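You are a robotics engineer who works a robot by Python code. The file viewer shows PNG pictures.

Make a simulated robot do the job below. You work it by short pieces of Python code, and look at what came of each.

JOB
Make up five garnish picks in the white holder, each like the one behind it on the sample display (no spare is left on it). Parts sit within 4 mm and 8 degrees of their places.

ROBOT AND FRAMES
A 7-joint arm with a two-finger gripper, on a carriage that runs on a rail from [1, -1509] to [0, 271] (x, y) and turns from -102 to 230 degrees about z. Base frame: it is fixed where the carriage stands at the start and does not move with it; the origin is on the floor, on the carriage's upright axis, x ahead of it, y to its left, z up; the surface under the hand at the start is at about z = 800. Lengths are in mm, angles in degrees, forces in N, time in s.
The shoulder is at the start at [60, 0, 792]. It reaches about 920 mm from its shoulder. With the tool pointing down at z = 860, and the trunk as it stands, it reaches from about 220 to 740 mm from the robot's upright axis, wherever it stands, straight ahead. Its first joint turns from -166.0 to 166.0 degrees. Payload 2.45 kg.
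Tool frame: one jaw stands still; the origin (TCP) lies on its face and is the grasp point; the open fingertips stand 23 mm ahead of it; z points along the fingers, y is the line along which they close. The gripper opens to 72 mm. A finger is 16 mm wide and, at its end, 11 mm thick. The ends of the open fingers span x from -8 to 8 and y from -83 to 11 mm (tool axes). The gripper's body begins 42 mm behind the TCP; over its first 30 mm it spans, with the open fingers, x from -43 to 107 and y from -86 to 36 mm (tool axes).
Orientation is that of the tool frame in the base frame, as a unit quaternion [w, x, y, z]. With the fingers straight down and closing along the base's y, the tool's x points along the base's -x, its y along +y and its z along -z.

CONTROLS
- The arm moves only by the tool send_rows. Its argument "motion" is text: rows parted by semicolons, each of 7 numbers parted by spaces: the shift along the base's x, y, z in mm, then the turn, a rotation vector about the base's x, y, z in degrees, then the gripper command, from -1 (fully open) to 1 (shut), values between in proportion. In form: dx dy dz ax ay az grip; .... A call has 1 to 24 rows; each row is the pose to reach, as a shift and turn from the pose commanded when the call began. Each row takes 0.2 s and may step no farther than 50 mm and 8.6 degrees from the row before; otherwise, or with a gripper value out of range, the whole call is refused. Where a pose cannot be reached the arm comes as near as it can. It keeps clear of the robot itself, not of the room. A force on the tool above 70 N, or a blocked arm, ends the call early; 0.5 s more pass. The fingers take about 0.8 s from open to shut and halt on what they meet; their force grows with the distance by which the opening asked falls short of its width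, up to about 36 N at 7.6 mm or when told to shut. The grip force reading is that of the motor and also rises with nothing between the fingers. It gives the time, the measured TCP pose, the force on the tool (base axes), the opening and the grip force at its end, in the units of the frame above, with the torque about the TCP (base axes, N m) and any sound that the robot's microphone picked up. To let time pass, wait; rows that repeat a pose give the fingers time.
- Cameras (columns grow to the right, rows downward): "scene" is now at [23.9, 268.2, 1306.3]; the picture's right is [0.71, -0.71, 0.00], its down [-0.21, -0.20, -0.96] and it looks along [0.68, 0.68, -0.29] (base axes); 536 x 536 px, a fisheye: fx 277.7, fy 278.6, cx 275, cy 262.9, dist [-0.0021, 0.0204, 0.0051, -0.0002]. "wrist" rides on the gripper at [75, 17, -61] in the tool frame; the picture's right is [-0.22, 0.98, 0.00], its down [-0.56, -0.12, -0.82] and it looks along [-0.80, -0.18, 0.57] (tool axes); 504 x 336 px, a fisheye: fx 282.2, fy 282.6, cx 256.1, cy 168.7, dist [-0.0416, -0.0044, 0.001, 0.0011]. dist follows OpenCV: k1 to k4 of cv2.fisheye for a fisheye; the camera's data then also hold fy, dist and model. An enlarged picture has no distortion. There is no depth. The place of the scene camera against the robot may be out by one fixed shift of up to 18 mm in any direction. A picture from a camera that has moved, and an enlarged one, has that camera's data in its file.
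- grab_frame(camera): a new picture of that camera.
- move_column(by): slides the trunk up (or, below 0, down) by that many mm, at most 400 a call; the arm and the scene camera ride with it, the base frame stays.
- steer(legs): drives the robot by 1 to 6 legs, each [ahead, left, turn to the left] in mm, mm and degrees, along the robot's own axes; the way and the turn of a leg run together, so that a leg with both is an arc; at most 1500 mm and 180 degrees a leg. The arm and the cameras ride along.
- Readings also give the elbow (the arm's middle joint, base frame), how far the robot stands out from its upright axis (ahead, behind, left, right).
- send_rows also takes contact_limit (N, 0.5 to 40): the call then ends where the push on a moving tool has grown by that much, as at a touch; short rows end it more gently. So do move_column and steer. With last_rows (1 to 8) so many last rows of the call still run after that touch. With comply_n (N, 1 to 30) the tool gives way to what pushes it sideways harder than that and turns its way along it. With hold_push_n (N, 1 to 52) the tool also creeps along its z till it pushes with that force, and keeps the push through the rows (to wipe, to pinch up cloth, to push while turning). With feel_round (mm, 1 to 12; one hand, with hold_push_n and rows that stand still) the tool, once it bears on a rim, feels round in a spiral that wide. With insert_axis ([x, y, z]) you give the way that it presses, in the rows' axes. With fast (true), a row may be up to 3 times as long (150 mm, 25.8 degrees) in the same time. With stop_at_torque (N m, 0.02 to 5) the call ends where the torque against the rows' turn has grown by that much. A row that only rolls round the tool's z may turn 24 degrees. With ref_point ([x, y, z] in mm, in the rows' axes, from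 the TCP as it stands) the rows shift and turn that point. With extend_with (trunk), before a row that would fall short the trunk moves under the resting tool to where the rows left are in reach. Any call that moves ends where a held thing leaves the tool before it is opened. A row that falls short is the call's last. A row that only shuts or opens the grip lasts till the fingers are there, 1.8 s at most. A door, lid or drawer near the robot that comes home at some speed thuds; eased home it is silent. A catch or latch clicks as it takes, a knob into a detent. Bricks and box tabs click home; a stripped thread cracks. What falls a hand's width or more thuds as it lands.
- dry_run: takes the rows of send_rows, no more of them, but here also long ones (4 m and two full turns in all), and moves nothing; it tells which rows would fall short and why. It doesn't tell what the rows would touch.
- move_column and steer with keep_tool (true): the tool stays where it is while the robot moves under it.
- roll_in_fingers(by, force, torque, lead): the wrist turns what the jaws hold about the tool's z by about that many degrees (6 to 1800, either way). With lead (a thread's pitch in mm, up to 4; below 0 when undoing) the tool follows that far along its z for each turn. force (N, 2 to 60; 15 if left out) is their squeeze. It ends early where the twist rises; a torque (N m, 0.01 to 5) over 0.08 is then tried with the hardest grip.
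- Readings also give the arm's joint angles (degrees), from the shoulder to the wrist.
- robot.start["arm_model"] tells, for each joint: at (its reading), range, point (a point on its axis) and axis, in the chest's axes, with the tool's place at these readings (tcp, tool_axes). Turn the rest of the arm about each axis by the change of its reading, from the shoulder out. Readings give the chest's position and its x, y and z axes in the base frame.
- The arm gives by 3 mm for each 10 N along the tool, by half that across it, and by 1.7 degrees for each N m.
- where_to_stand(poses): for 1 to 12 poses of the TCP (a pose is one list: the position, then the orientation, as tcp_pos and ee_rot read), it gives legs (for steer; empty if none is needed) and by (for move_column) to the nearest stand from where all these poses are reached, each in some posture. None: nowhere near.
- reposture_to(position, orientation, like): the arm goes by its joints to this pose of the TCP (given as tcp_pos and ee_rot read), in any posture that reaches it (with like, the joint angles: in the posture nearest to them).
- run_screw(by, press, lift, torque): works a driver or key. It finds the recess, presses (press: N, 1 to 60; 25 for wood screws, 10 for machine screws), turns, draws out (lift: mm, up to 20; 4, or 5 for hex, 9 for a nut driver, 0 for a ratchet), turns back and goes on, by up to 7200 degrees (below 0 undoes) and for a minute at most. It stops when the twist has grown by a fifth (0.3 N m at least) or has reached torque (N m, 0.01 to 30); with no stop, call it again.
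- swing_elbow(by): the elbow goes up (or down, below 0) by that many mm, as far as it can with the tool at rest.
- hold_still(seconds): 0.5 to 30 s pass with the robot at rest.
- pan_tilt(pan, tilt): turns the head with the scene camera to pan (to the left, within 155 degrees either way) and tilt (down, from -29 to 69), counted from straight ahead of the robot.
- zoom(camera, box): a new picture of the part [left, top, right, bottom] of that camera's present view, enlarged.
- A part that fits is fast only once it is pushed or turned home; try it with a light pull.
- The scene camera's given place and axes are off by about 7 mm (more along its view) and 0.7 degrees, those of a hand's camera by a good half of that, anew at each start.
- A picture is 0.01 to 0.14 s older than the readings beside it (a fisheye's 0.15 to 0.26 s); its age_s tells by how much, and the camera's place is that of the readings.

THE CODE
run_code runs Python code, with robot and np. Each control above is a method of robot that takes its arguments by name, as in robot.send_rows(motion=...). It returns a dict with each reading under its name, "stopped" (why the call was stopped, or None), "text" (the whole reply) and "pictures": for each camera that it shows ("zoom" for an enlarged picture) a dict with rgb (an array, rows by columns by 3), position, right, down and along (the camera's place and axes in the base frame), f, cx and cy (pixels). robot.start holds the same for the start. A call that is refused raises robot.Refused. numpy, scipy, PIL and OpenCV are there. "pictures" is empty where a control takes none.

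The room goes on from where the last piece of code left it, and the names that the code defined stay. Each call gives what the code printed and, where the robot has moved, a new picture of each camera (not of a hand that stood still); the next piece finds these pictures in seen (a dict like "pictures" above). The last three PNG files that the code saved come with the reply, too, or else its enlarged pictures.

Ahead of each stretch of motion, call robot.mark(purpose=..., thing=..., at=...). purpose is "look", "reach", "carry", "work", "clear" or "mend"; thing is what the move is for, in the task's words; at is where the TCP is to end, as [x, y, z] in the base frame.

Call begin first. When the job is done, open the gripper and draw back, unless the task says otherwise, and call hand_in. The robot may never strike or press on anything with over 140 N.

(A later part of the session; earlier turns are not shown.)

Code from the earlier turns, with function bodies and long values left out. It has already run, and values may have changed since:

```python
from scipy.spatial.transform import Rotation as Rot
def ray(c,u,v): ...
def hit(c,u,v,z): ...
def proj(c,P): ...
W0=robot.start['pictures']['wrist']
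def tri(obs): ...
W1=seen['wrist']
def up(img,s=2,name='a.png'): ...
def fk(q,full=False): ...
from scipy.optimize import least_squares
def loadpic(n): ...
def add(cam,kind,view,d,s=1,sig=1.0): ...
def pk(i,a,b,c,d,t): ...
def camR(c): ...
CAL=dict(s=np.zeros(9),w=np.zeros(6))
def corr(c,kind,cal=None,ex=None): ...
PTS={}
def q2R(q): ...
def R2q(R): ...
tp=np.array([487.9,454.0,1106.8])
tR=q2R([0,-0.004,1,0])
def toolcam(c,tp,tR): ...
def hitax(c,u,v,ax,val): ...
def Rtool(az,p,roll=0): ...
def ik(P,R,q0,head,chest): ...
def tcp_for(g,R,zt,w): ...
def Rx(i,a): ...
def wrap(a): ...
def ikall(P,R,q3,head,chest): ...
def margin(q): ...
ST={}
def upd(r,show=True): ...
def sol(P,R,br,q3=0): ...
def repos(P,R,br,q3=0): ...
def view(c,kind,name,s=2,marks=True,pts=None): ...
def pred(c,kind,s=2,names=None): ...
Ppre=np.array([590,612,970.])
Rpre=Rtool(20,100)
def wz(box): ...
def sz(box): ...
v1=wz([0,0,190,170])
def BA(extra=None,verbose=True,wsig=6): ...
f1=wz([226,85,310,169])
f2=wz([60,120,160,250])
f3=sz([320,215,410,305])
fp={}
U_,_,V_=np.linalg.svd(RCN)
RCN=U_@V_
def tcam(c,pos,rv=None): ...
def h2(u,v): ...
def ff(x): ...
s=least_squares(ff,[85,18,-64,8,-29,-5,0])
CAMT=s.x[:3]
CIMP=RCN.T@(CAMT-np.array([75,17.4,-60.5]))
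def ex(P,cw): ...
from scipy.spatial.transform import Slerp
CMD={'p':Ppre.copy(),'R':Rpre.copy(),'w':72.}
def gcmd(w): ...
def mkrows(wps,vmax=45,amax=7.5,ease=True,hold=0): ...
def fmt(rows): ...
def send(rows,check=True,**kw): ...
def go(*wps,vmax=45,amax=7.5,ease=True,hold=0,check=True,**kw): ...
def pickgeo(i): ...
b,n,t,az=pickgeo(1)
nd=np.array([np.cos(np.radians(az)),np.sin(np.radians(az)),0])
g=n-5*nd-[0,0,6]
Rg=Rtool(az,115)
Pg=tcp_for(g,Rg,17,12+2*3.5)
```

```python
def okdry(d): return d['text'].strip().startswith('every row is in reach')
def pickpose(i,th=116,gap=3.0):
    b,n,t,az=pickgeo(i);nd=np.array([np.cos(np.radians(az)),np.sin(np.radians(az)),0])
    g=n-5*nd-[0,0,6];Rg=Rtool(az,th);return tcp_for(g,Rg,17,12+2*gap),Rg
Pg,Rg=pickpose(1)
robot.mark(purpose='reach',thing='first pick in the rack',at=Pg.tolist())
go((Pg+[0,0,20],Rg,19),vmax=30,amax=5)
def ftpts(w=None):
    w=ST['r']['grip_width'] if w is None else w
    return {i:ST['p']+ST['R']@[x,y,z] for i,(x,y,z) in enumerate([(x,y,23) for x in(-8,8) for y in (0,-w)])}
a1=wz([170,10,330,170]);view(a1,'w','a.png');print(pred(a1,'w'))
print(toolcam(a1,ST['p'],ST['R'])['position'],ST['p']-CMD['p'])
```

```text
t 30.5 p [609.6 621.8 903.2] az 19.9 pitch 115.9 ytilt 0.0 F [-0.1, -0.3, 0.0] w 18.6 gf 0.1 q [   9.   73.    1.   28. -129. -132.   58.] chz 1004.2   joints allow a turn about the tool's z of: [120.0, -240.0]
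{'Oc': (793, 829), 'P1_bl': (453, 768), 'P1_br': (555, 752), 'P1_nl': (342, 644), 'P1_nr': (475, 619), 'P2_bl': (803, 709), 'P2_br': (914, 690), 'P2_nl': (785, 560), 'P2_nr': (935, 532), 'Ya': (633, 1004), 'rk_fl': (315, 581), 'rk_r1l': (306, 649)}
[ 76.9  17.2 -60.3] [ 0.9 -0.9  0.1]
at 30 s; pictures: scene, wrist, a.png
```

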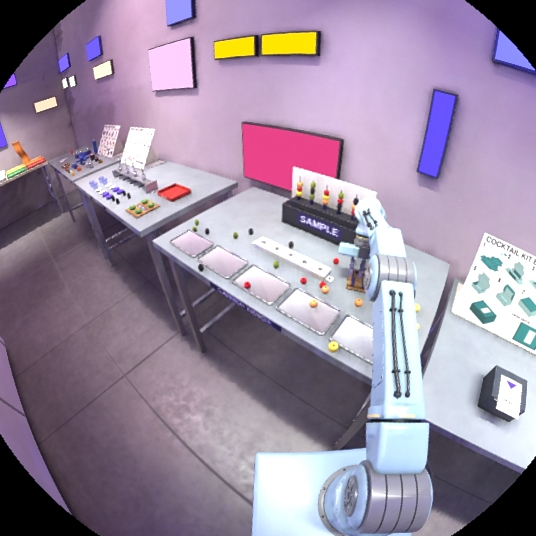

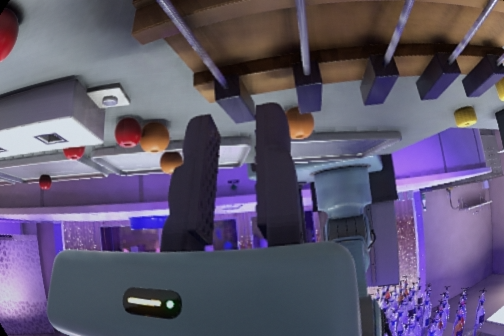

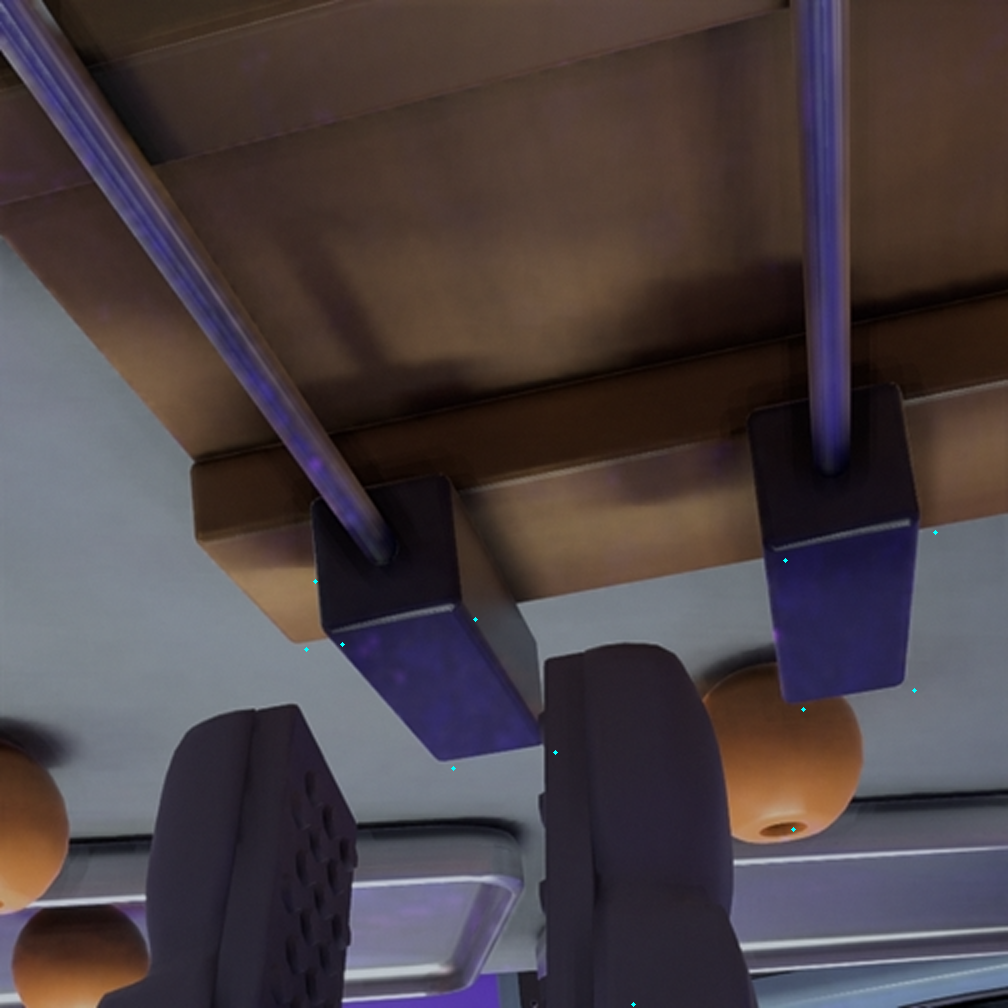

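```python
def RCT(): return RCN@Rot.from_rotvec(np.radians(CAL['w'][3:])).as_matrix()
def wcam(c,p,R):
    Rc=R@RCT();d=dict(c);d.update(position=p+R@CAMT,right=Rc[:,0],down=Rc[:,1],along=Rc[:,2]);return d
def locate(feats,sp=1.2,sr=0.15,sig=2.0,show=True):
    """feats: list of (cam,{name or xyz:(u,v) in 2x}); gives true tool pose"""
    p0=(ST['p']+CMD['p'])/2;R0=ST['R']
    def f(x):
        R=Rot.from_rotvec(np.radians(x[3:])).as_matrix()@R0;r=[x[:3]/sp,x[3:]/sr]
        for c,d in feats:
            cc=wcam(c,p0+x[:3],R)
            for n,uv in d.items(): r.append((proj(cc,PTS[n] if isinstance(n,str) else n)-h2(*uv))/sig)
        return np.concatenate(r)
    s=least_squares(f,np.zeros(6));p=p0+s.x[:3];R=Rot.from_rotvec(np.radians(s.x[3:])).as_matrix()@R0
    if show: print('true-cmd',(p-CMD['p']).round(2).tolist(),'rot',np.degrees(Rot.from_matrix(R@CMD['R'].T).as_rotvec()).round(2).tolist(),'res',(s.fun[6:]*sig).round(1))
    return p,R
d=dict(P1_bl=(440,762),P1_br=(541,745),P1_nl=(328,634),P1_nr=(459,606),P2_bl=(785,703),P2_br=(905,684),P2_nl=(769,550),P2_nr=(917,521),Oc=(783,829),rk_r1l=(296,642))
p,R=locate([(a1,d)])
add(a1,'w','W3',d,2,2.5)
b,n,t,az=pickgeo(1)
for k in ('P1_nl','P1_nr','P1_bl','P1_br'): print(k,R.T@(PTS[k]-(p-[0,0,20])))
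```

```text
true-cmd [2.04, -2.1, 0.23] rot [-0.01, -0.13, -0.15] res [ 0.2 -0.3  0.7 -0.  -1.2 -0.3 -0.1  1.2  2.8 -0.2 -1.5 -0.   0.1 -0.2
  0.8  0.5  0.6 -1.2 -1.3 -0.1]
P1_nl [  0.8 -17.3  10.2]
P1_nr [ 0.9 -6.1 10.1]
P1_bl [-30.3 -17.1  25.2]
P1_br [-30.3  -6.3  25.1]
at 30 s; pictures: none, as the robot has not moved
```

```python
OFF=p-CMD['p']
Pg,Rg=pickpose(1);yv=Rg[:,1]
go((Pg-OFF+[0,0,12],Rg,19),(Pg-OFF,Rg,19),vmax=8,contact_limit=4)
if not ST['r']['stopped']:
    Pc=Pg-OFF-yv*2.8
    send([(Pc,Rg,13),(Pc,Rg,4),(Pc,Rg,4)])
a1=wz([190,50,310,170]);view(a1,'w','a.png')
```

```text
t 32.1 p [607.  625.3 886.8] az 20.0 pitch 115.9 ytilt 0.0 F [-0.1, -0.7, 0.2] w 18.6 gf 0.2 q [   9.   73.   -0.   30. -130. -128.   55.] chz 1004.1 STOP: stopped in row 5: the force on the tool changed by as much as was asked; the commanded pose now lies on the row's line, as far along as the tool got joints allow a turn about the tool's z of: [120.0, -240.0] stopped in row 5: the force on the tool changed by as much as was asked; the commanded pose now lies on the row's line, as far along as the tool got
at 32 s; pictures: scene, wrist, a.png
```

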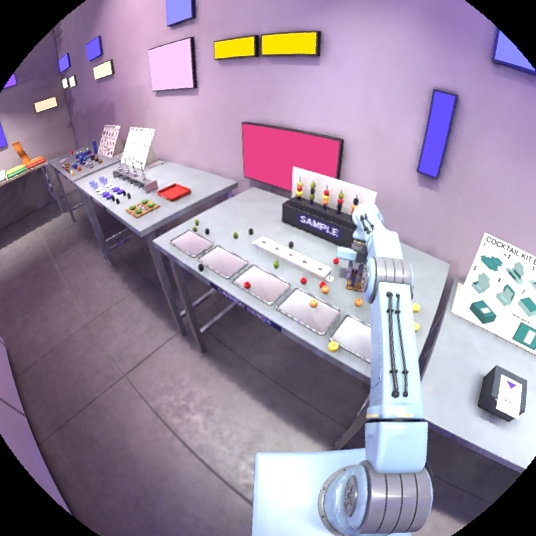

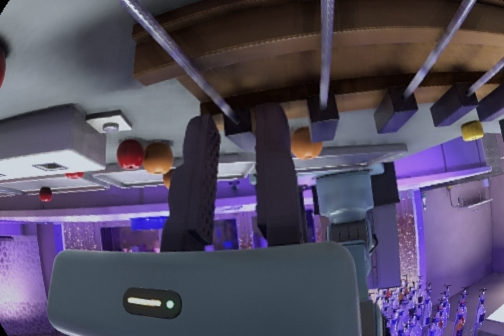

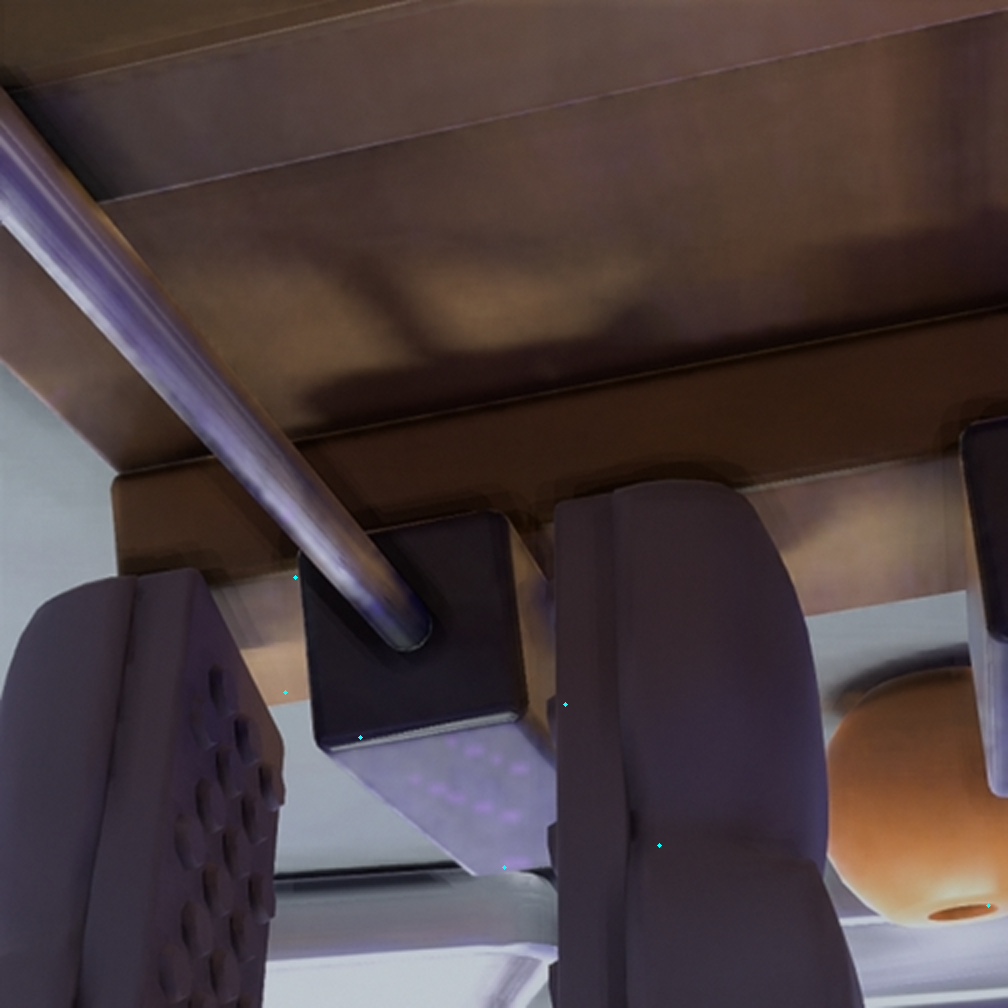

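```python
print(Pg-OFF,ST['r']['ft_torque'])
a2=wz([120,20,400,200]);view(a2,'w','a.png');print(pred(a2,'w'))
d=dict(P1_nl=(322,752),P1_nr=(523,716),P1_bl=(474,875),Oc=(963,910))
p,R=locate([(a1,d)],sp=3,sig=3)
for x,y in ((8,0),(-8,0),(8,-18.6),(-8,-18.6)):
    P=p+R@[x,y,23];print(P,(P-b)@nd)
print('housing',p+R@[107,17,-42],p+R@[107,17,-62])
s1=sz([320,235,410,325]);up(s1['rgb'],2,'b.png')
```

```text
[606.6 624.8 882.9] [0.04, 0.03, -0.02]
{'Oa': (200, 731), 'Oc': (646, 689), 'Ot': (253, 779), 'P1_bl': (467, 675), 'P1_br': (524, 667), 'P1_nl': (413, 627), 'P1_nr': (489, 614), 'P2_bl': (664, 646), 'P2_br': (726, 636), 'P2_nl': (666, 585), 'P2_nr': (752, 572), 'P3_bl': (879, 613), 'P3_br': (947, 603), 'P3_nl': (952, 539), 'Rb': (105, 716), 'Ya': (545, 757), 'bolt': (29, 588), 'rk_bfl': (157, 451), 'rk_bl': (108, 410), 'rk_fl': (389, 567), 'rk_r1l': (385, 610)}
true-cmd [1.55, -1.65, -0.79] rot [-0.02, 0.03, -0.01] res [-0.1 -1.5  0.3  0.2 -0.1  0.4  0.2  1.4]
[605.9 622.7 861.8] 34.37603900103387
[592.3 617.8 868.8] 19.99102792800411
[599.5 640.1 861.8] 34.403549134128255
[586.  635.2 868.8] 20.01853806109854
housing [722.1 646.8 876.9] [730.3 649.8 894.9]
at 32 s; pictures: a.png, b.png
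```

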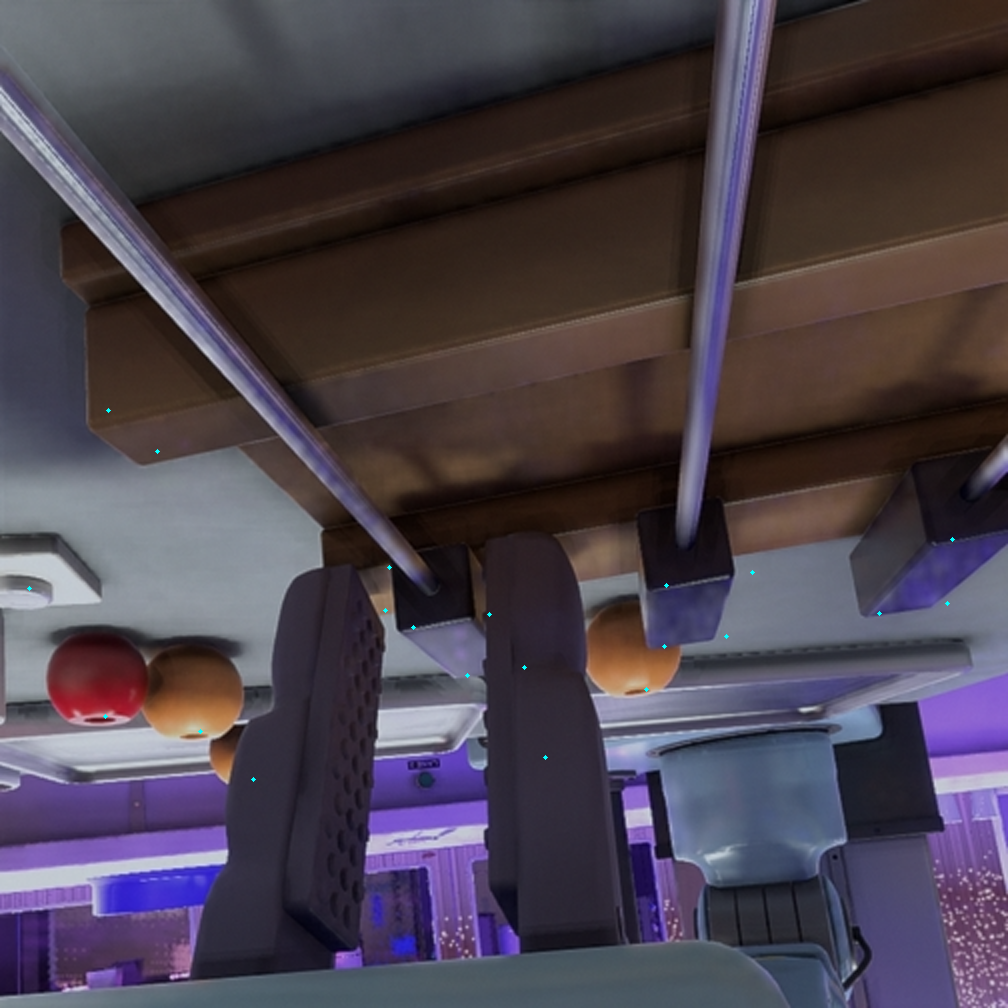

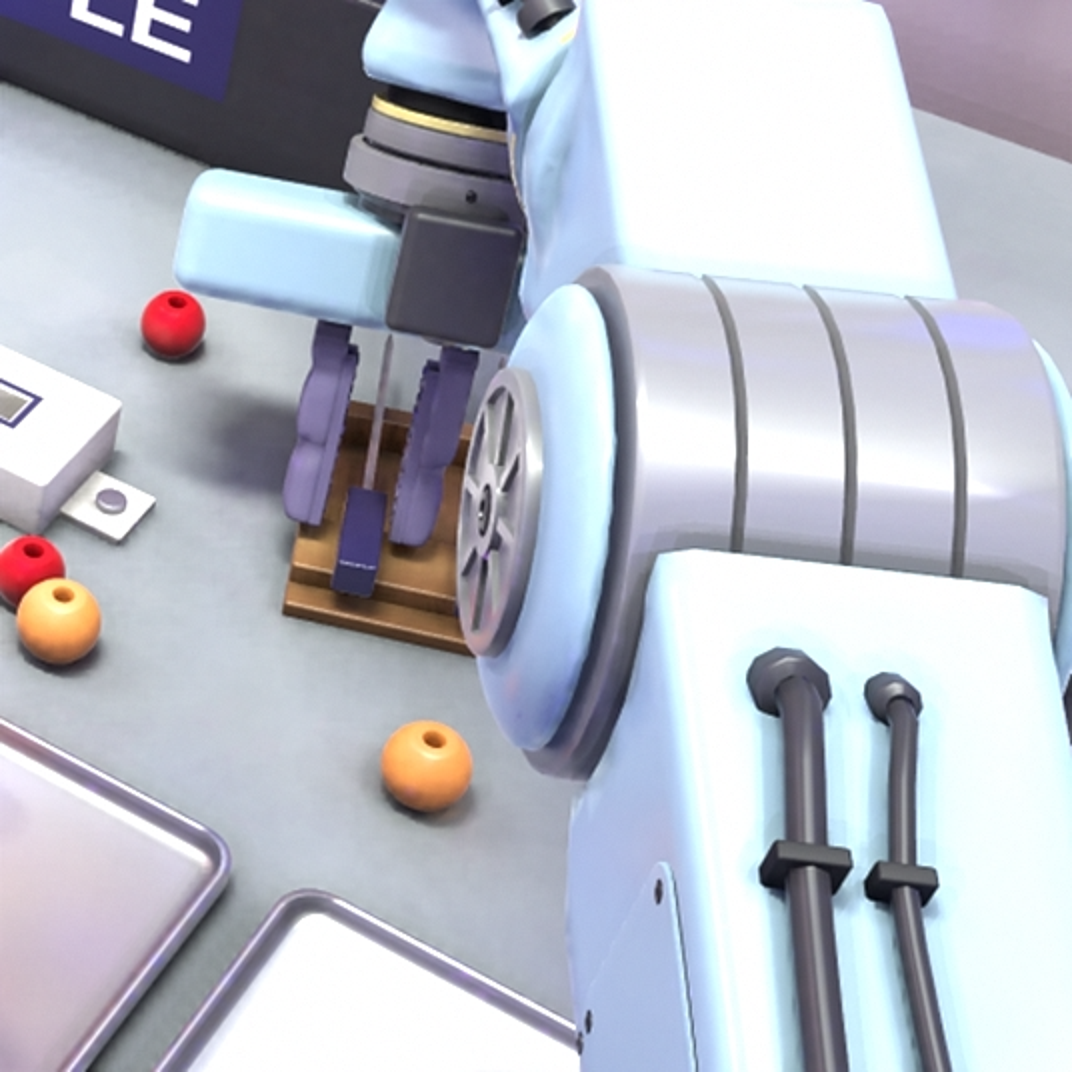

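```python
fp={i:p+R@[x,y,23] for i,(x,y) in enumerate(((8,0),(-8,0),(8,-18.6),(-8,-18.6)))}
fp.update({k:PTS[k] for k in ('P1_bl','P1_br','P1_nl','P1_nr','rk_r1l','Oc','Rc')})
s1=sz([335,255,380,300]);view(s1,'s','a.png',pts=fp)
print({k:((proj(corr(s1,'s'),P)+.5)*2-.5).round() for k,P in fp.items()})
print('ridge back edge s',(PTS['rk_r1br']-b)@nd,(PTS['rk_r1r']-b)@nd)
```

```text
{0: array([497., 576.]), 1: array([497., 596.]), 2: array([412., 558.]), 3: array([410., 577.]), 'P1_bl': array([428., 626.]), 'P1_br': array([480., 637.]), 'P1_nl': array([445., 522.]), 'P1_nr': array([497., 533.]), 'rk_r1l': array([365., 631.]), 'Oc': array([561., 876.]), 'Rc': array([203., 266.])}
ridge back edge s 30.790930615257587 7.977558522729283
at 32 s; pictures: a.png
```

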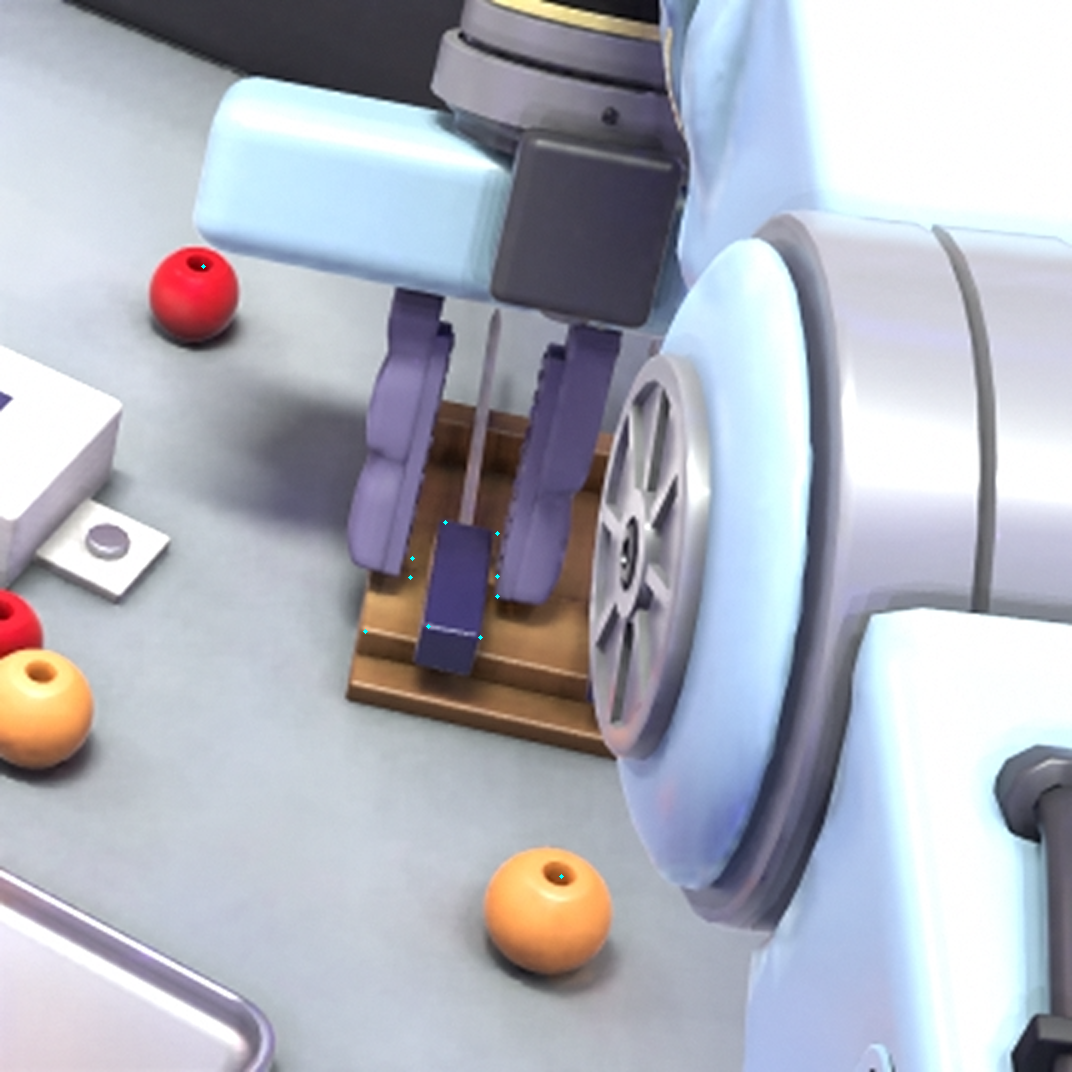

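```python
gap=-(R.T@((PTS['P1_nr']+PTS['P1_br'])/2-p))[1]-0.5;print('gap',gap)
Pc=CMD['p']-yv*(gap-0.2)+[0,0,0.5]
send([(Pc,Rg,13),(Pc,Rg,4),(Pc,Rg,4)])
a1=wz([190,50,310,170]);view(a1,'w','a.png',marks=False)
a2=wz([100,0,380,200]);view(a2,'w','b.png',marks=False)
GR1=(ST['p'].copy(),ST['R'].copy())
```

```text
gap 2.0834055768461814
t 32.9 p [605.7 626.1 887.5] az 20.0 pitch 115.9 ytilt 0.1 F [-0.1, 0.7, 0.4] w 10.6 gf 25.5 q [   8.   73.    0.   30. -130. -129.   55.] chz 1004.2   mean force: [0.12, 0.29, 0.71] joints allow a turn about the tool's z of: [120.0, -240.0]
at 33 s; pictures: scene, wrist, a.png, b.png
```

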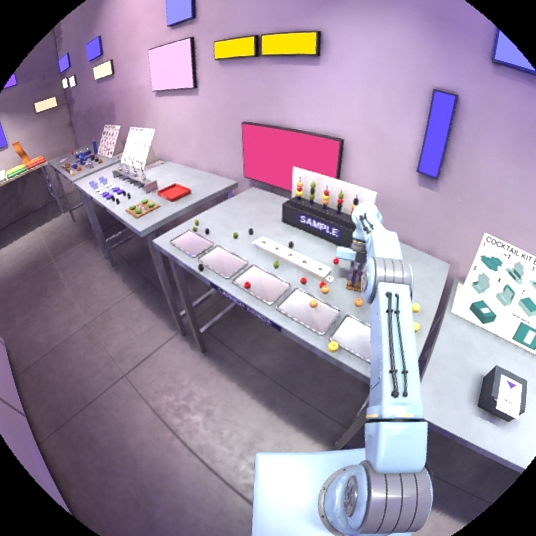

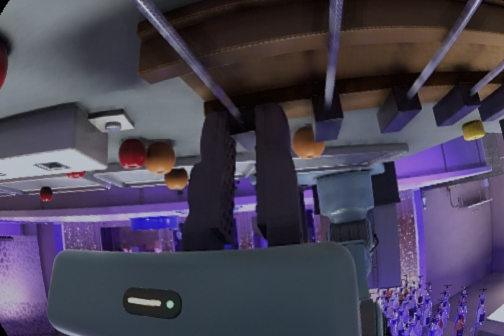

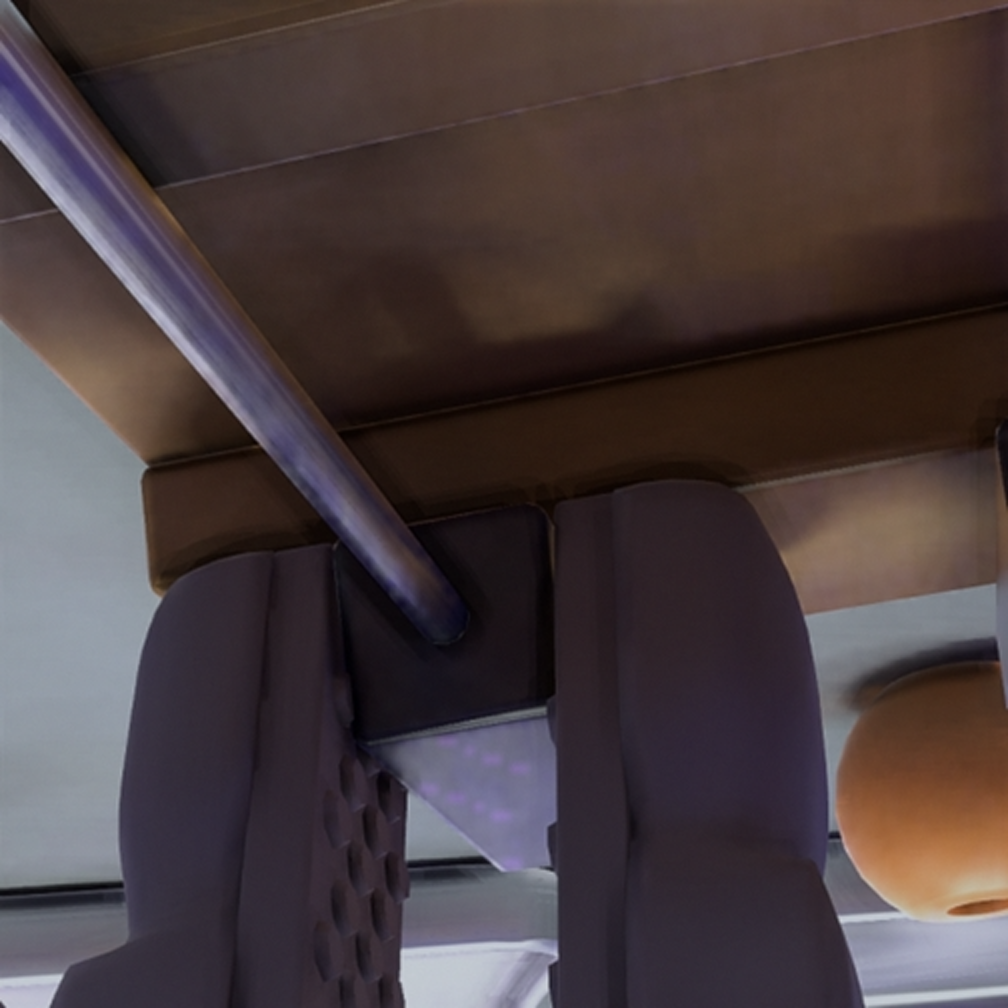

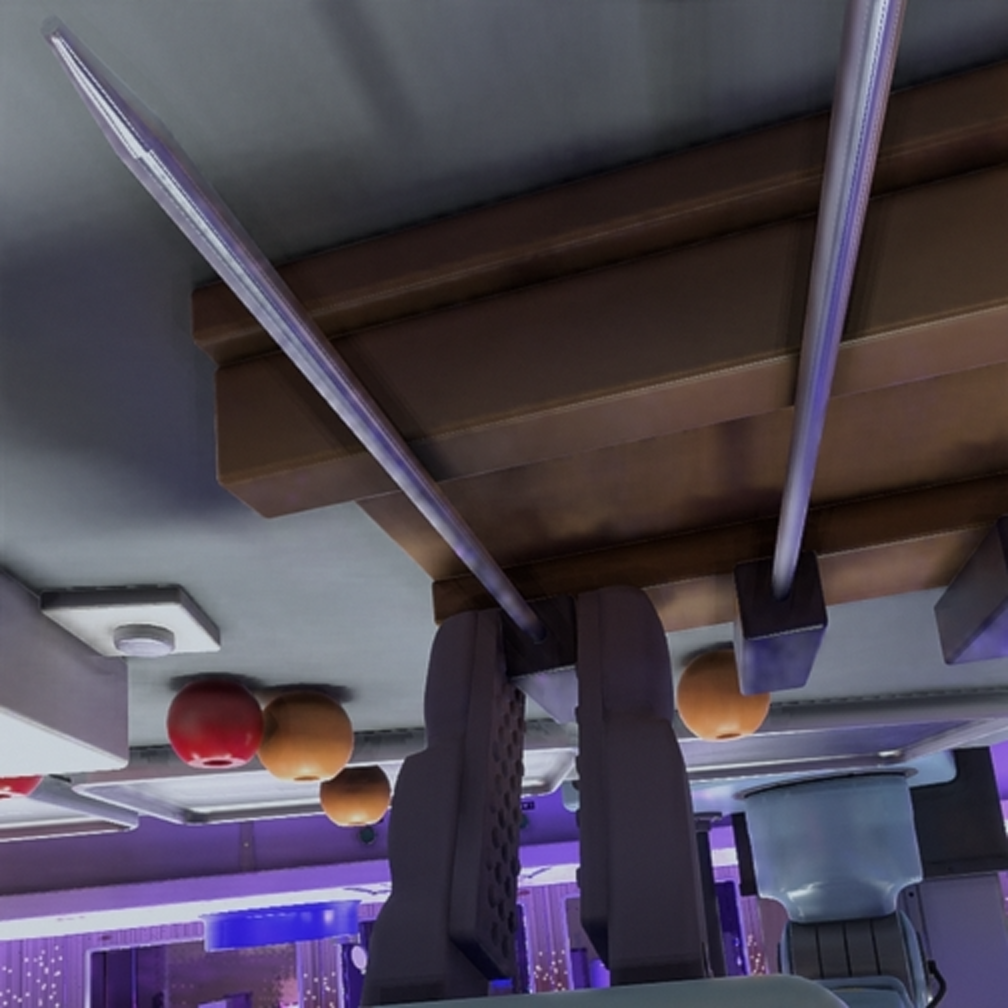

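```python
HL=35.3;NL=85.0
def fitpick(feats,th=116):
    # pick frame: origin neck centre, e3 along needle, e1 = 'top' in the rack, in tool axes
    pp=np.radians(th-90);n=np.array([np.cos(pp),0,-np.sin(pp)]);U=np.array([-np.sin(pp),0,-np.cos(pp)]);B0=np.array([U,np.cross(n,U),n]).T
    def f(x):
        B=Rot.from_rotvec(np.radians(x[3:])).as_matrix()@B0;r=[[(x[1]+5.5)/0.4,x[3]/0.5,x[4]/1.5,x[5]/0.5]]
        for c,L in feats:
            cc=tcam(c,CAMT)
            for m,uv,sg in L: r.append((proj(cc,x[:3]+B@m)-h2(*uv))/sg)
        return np.concatenate(r)
    s=least_squares(f,[5,-5.5,18,0,0,0]);B=Rot.from_rotvec(np.radians(s.x[3:])).as_matrix()@B0
    print('neck',s.x[:3].round(2).tolist(),'rot',s.x[3:].round(2).tolist(),'res',s.fun.round(1),'e2',B[:,1]);return s.x[:3],B
hw=5.7
NK,BK=fitpick([(a1,[([0,0,0],(443,617),3),([hw,-hw,0],(357,746),3),([hw,hw,0],(553,708),3),([-hw,hw,0],(545,503),3),([hw,-hw,-HL],(507,872),3)]),(a2,[([0,0,NL],(53,30),15)])])
def placepose(H,az,dz,NK,BK):
    """tool pose that stands the pick upright with its butt dz above socket mouth H"""
    a=np.radians(az);fw=np.array([np.cos(a),np.sin(a),0]);Wd=np.array([-fw,np.cross([0,0,1],-fw),[0,0,1]]).T
    R=Wd@BK.T;return np.array(H)+[0,0,dz+HL]-R@NK,R
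for az in (0,90):
    for dz in (40,10,-15):
        P,R=placepose(PTS['H1'],az,dz,NK,BK);print(az,dz,P,sol(P,R,-1),'cube',(P+R@[-43,0,-42])[2],'tip',(P+R@[-8,0,23])[2])
```

```text
neck [6.23, -5.83, 16.64] rot [-0.14, 0.14, -0.19] res [-0.8 -0.3  0.1 -0.4  0.7  0.8 -0.5 -0.7  1.6  0.  -0.7 -0.1 -0.7 -0.
 -0.3 -0.2] e2 [ 0.  1. -0.]
0 40 [552.8 974.4 949.2] (array([-25.6,  82.7,   0. ,  12.1, 137.8, -74.9, 103.2]), np.float64(18.211218096207567)) cube 929.0977006747645 tip 931.8759160513769
0 10 [552.8 974.4 919.2] (array([-25.6,  85. ,   0. ,  12.1, 136.3, -73.6, 105. ]), np.float64(17.81196730976408)) cube 899.0977006747645 tip 901.8759160513769
0 -15 [552.8 974.4 894.2] (array([-25.6,  86.9,   0. ,  12.1, 135.1, -72.6, 106.6]), np.float64(18.39328340508933)) cube 874.0977006747645 tip 876.8759160513769
90 40 [576.3 962.6 949.2] (array([ -5.7,  74.6,   0. ,  30.3, -98.3, -52.7, -71. ]), np.float64(1.180976748471683e-13)) cube 929.0977006747645 tip 931.8759160513769
90 10 [576.3 962.6 919.2] (array([ -5.7,  76.8,   0. ,  30.7, -96.2, -51.6, -74.7]), np.float64(3.6372505840275807e-13)) cube 899.0977006747645 tip 901.8759160513769
90 -15 [576.3 962.6 894.2] (array([ -5.7,  79. ,   0. ,  30.1, -94.8, -51. , -77.2]), np.float64(1.756866306610117e-12)) cube 874.0977006747645 tip 876.8759160513769
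at 33 s; pictures: none, as the robot has not moved
```

```python
ZT=848.0
BD={'G':(9,24),'K':(9,24),'R':(10.5,19),'O':(12.5,22),'Y':(14,16)}  # radius,height
LOOSE={n for n in PTS if n[0] in BD and len(n)==2}
STACK={}  # socket -> list of beads
def boxes(w):
    return {'fix':([-8,0,-42],[8,14,23]),'mov':([-8,-w-14,-42],[8,-w,23]),'block':([-21,-86,-72],[21,36,-42]),'cube':([-43,-17,-72],[-15,17,-42]),
            'ring':([-41,-41,-100],[41,41,-72]),'wrist':([-52,-52,-235],[52,52,-108]),'cam':([60,-5,-90],[107,42,-44]),'brk':([20,0,-100],[80,30,-68])}
def obstacles(skip=()):
    L=[]
    for n in LOOSE:
        if n in skip: continue
        r,h=BD[n[0]];P=PTS[n]
        for dz,rr in ((-3,6),(-h/2,r)): L.append((n,P+[0,0,dz if dz!=-3 else -6],rr))
    for s,bs in STACK.items():
        if s in skip: continue
        H=PTS[s];z=20.5
        for zz in np.arange(5,106,5): L.append((s,H+[0,0,zz],8 if zz<21 else 1.5))
        for bname in bs:
            r,h=BD[bname[0]];L.append((s+'b',H+[0,0,z+h/2],r));z+=h
    return L
FIX={'holder':([552,710,840],[589,1011,872.2]),'trays':([355,415,840],[466,1303,858.5]),'table':([325,335,800],[960,1400,ZT]),'disp':([750,675,840],[840,1050,1078])}
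def bdist(P,lo,hi): return np.linalg.norm(np.maximum(np.maximum(np.array(lo)-P,P-np.array(hi)),0),axis=-1)
def clear(rows,skip=(),thr=12,sub=3):
    ob=obstacles(skip);OP=np.array([o[1] for o in ob]);OR=np.array([o[2] for o in ob]);res={}
    prev=(CMD['p'],CMD['R'],CMD['w']);full=[]
    for r in rows:
        for t in np.arange(1,sub+1)/sub:
            full.append((prev[0]+(r[0]-prev[0])*t,Rot.from_rotvec(t*Rot.from_matrix(r[1]@prev[1].T).as_rotvec()).as_matrix()@prev[1],prev[2]+(r[2]-prev[2])*t))
        prev=r
    for k,(p,R,w) in enumerate(full):
        Q=(OP-p)@R
        for bn,(lo,hi) in boxes(max(w,10)).items():
            d=bdist(Q,lo,hi)-OR;i=d.argmin()
            if d[i]<res.get((bn,ob[i][0]),(thr,))[0]: res[(bn,ob[i][0])]=(round(float(d[i]),1),k//sub)
            g=np.array(np.meshgrid(*[np.linspace(lo[a],hi[a],4) for a in range(3)])).reshape(3,-1).T@R.T+p
            for fn,(l2,h2_) in FIX.items():
                if fn in skip: continue
                d=bdist(g,l2,h2_).min()
                if d<res.get((bn,fn),(thr,))[0]: res[(bn,fn)]=(round(float(d),1),k//sub)
    print('clearance',res)
def joints(rows,br,q3=0,step=2):
    for i in list(range(0,len(rows),step))+[len(rows)-1]:
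        o,e=ikall(rows[i][0],rows[i][1],q3,ST['head'],ST['chest']);print(i,o[1 if br>0 else 0].round(0) if o else None,round(e,1))
Ph,Rh=placepose(PTS['H1'],90,10,NK,BK)
rows=mkrows([(CMD['p']+[-4,-1,28],Rg,4),(np.array([585,690,985]),Rtool(35,90),4),(np.array([572,860,990]),Rtool(70,48),4),(Ph+[0,-6,35],Rh,4),(Ph,Rh,4)],vmax=42,amax=7.8)
print(len(rows));joints(rows,-1);clear(rows)
print(robot.dry_run(motion=fmt(rows))['text'])
```

```text
18
0 [   8.   71.    0.   32. -129. -130.   56.] 0.0
2 [   5.   60.    0.   46. -144. -107.   39.] 0.0
4 [   2.   52.    0.   56. -154.  -87.   26.] 0.0
6 [  -1.   50.    0.   60. -156.  -70.   12.] 0.0
8 [  -3.   49.    0.   63. -154.  -55.   -5.] 0.0
10 [  -4.   50.    0.   63. -145.  -42.  -27.] 0.0
12 [  -5.   55.    0.   60. -125.  -38.  -53.] 0.0
14 [  -5.   64.    0.   48. -103.  -45.  -72.] 0.0
16 [ -6.  75.   0.  32. -96. -52. -74.] 0.0
17 [ -6.  77.   0.  31. -96. -52. -75.] 0.0
clearance {('wrist', 'disp'): (10.8, 0)}
every row is in reach
at 33 s; pictures: scene, wrist
```

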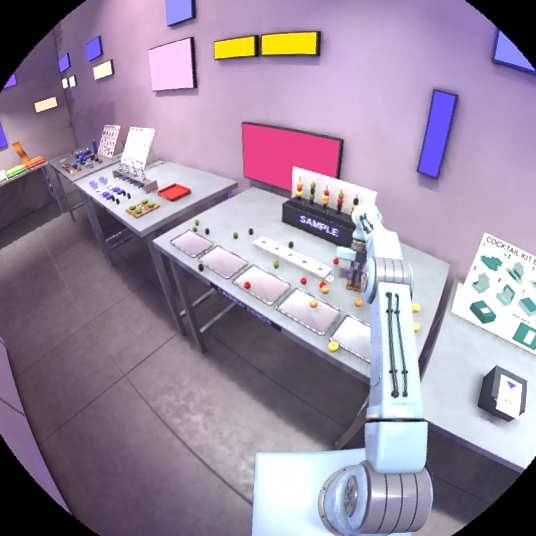

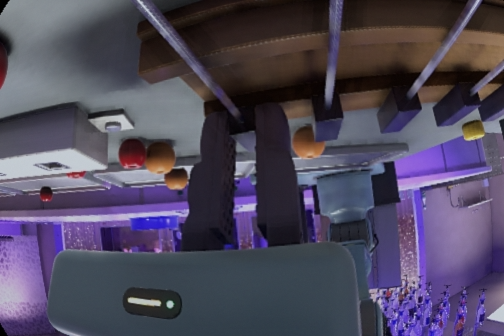

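```python
robot.mark(purpose='carry',thing='first pick to the far socket of the holder',at=placepose(PTS['H1'],90,-14,NK,BK)[0].tolist())
send(rows)
a1=wz([170,60,330,220]);view(a1,'w','a.png');print(pred(a1,'w'))
a2=wz([60,0,330,150]);view(a2,'w','b.png');print(pred(a2,'w'))
s1=sz([245,215,295,265]);view(s1,'s','c.png');print(pred(s1,'s'))
```

```text
t 36.9 p [577.3 960.4 920.3] az 89.7 pitch 26.3 ytilt -0.4 F [-0.4, 0.7, -0.5] w 10.6 gf 25.3 q [   1.   78.   26.   32. -127.  -43.  -72.] chz 1005.4   joints allow a turn about the tool's z of: [240.0, -110.0]
{'H1': (578, 537)}
{'G2': (661, 319), 'H1': (794, 793), 'K3': (885, 372), 'K4': (453, 36)}
{'G1': (630, 864), 'G2': (39, 441), 'H1': (460, 577), 'H2': (645, 665), 'H3': (840, 757), 'H4': (1048, 856), 'K1': (852, 582), 'K3': (266, 391)}
at 37 s; pictures: scene, wrist, a.png, b.png, c.png
```

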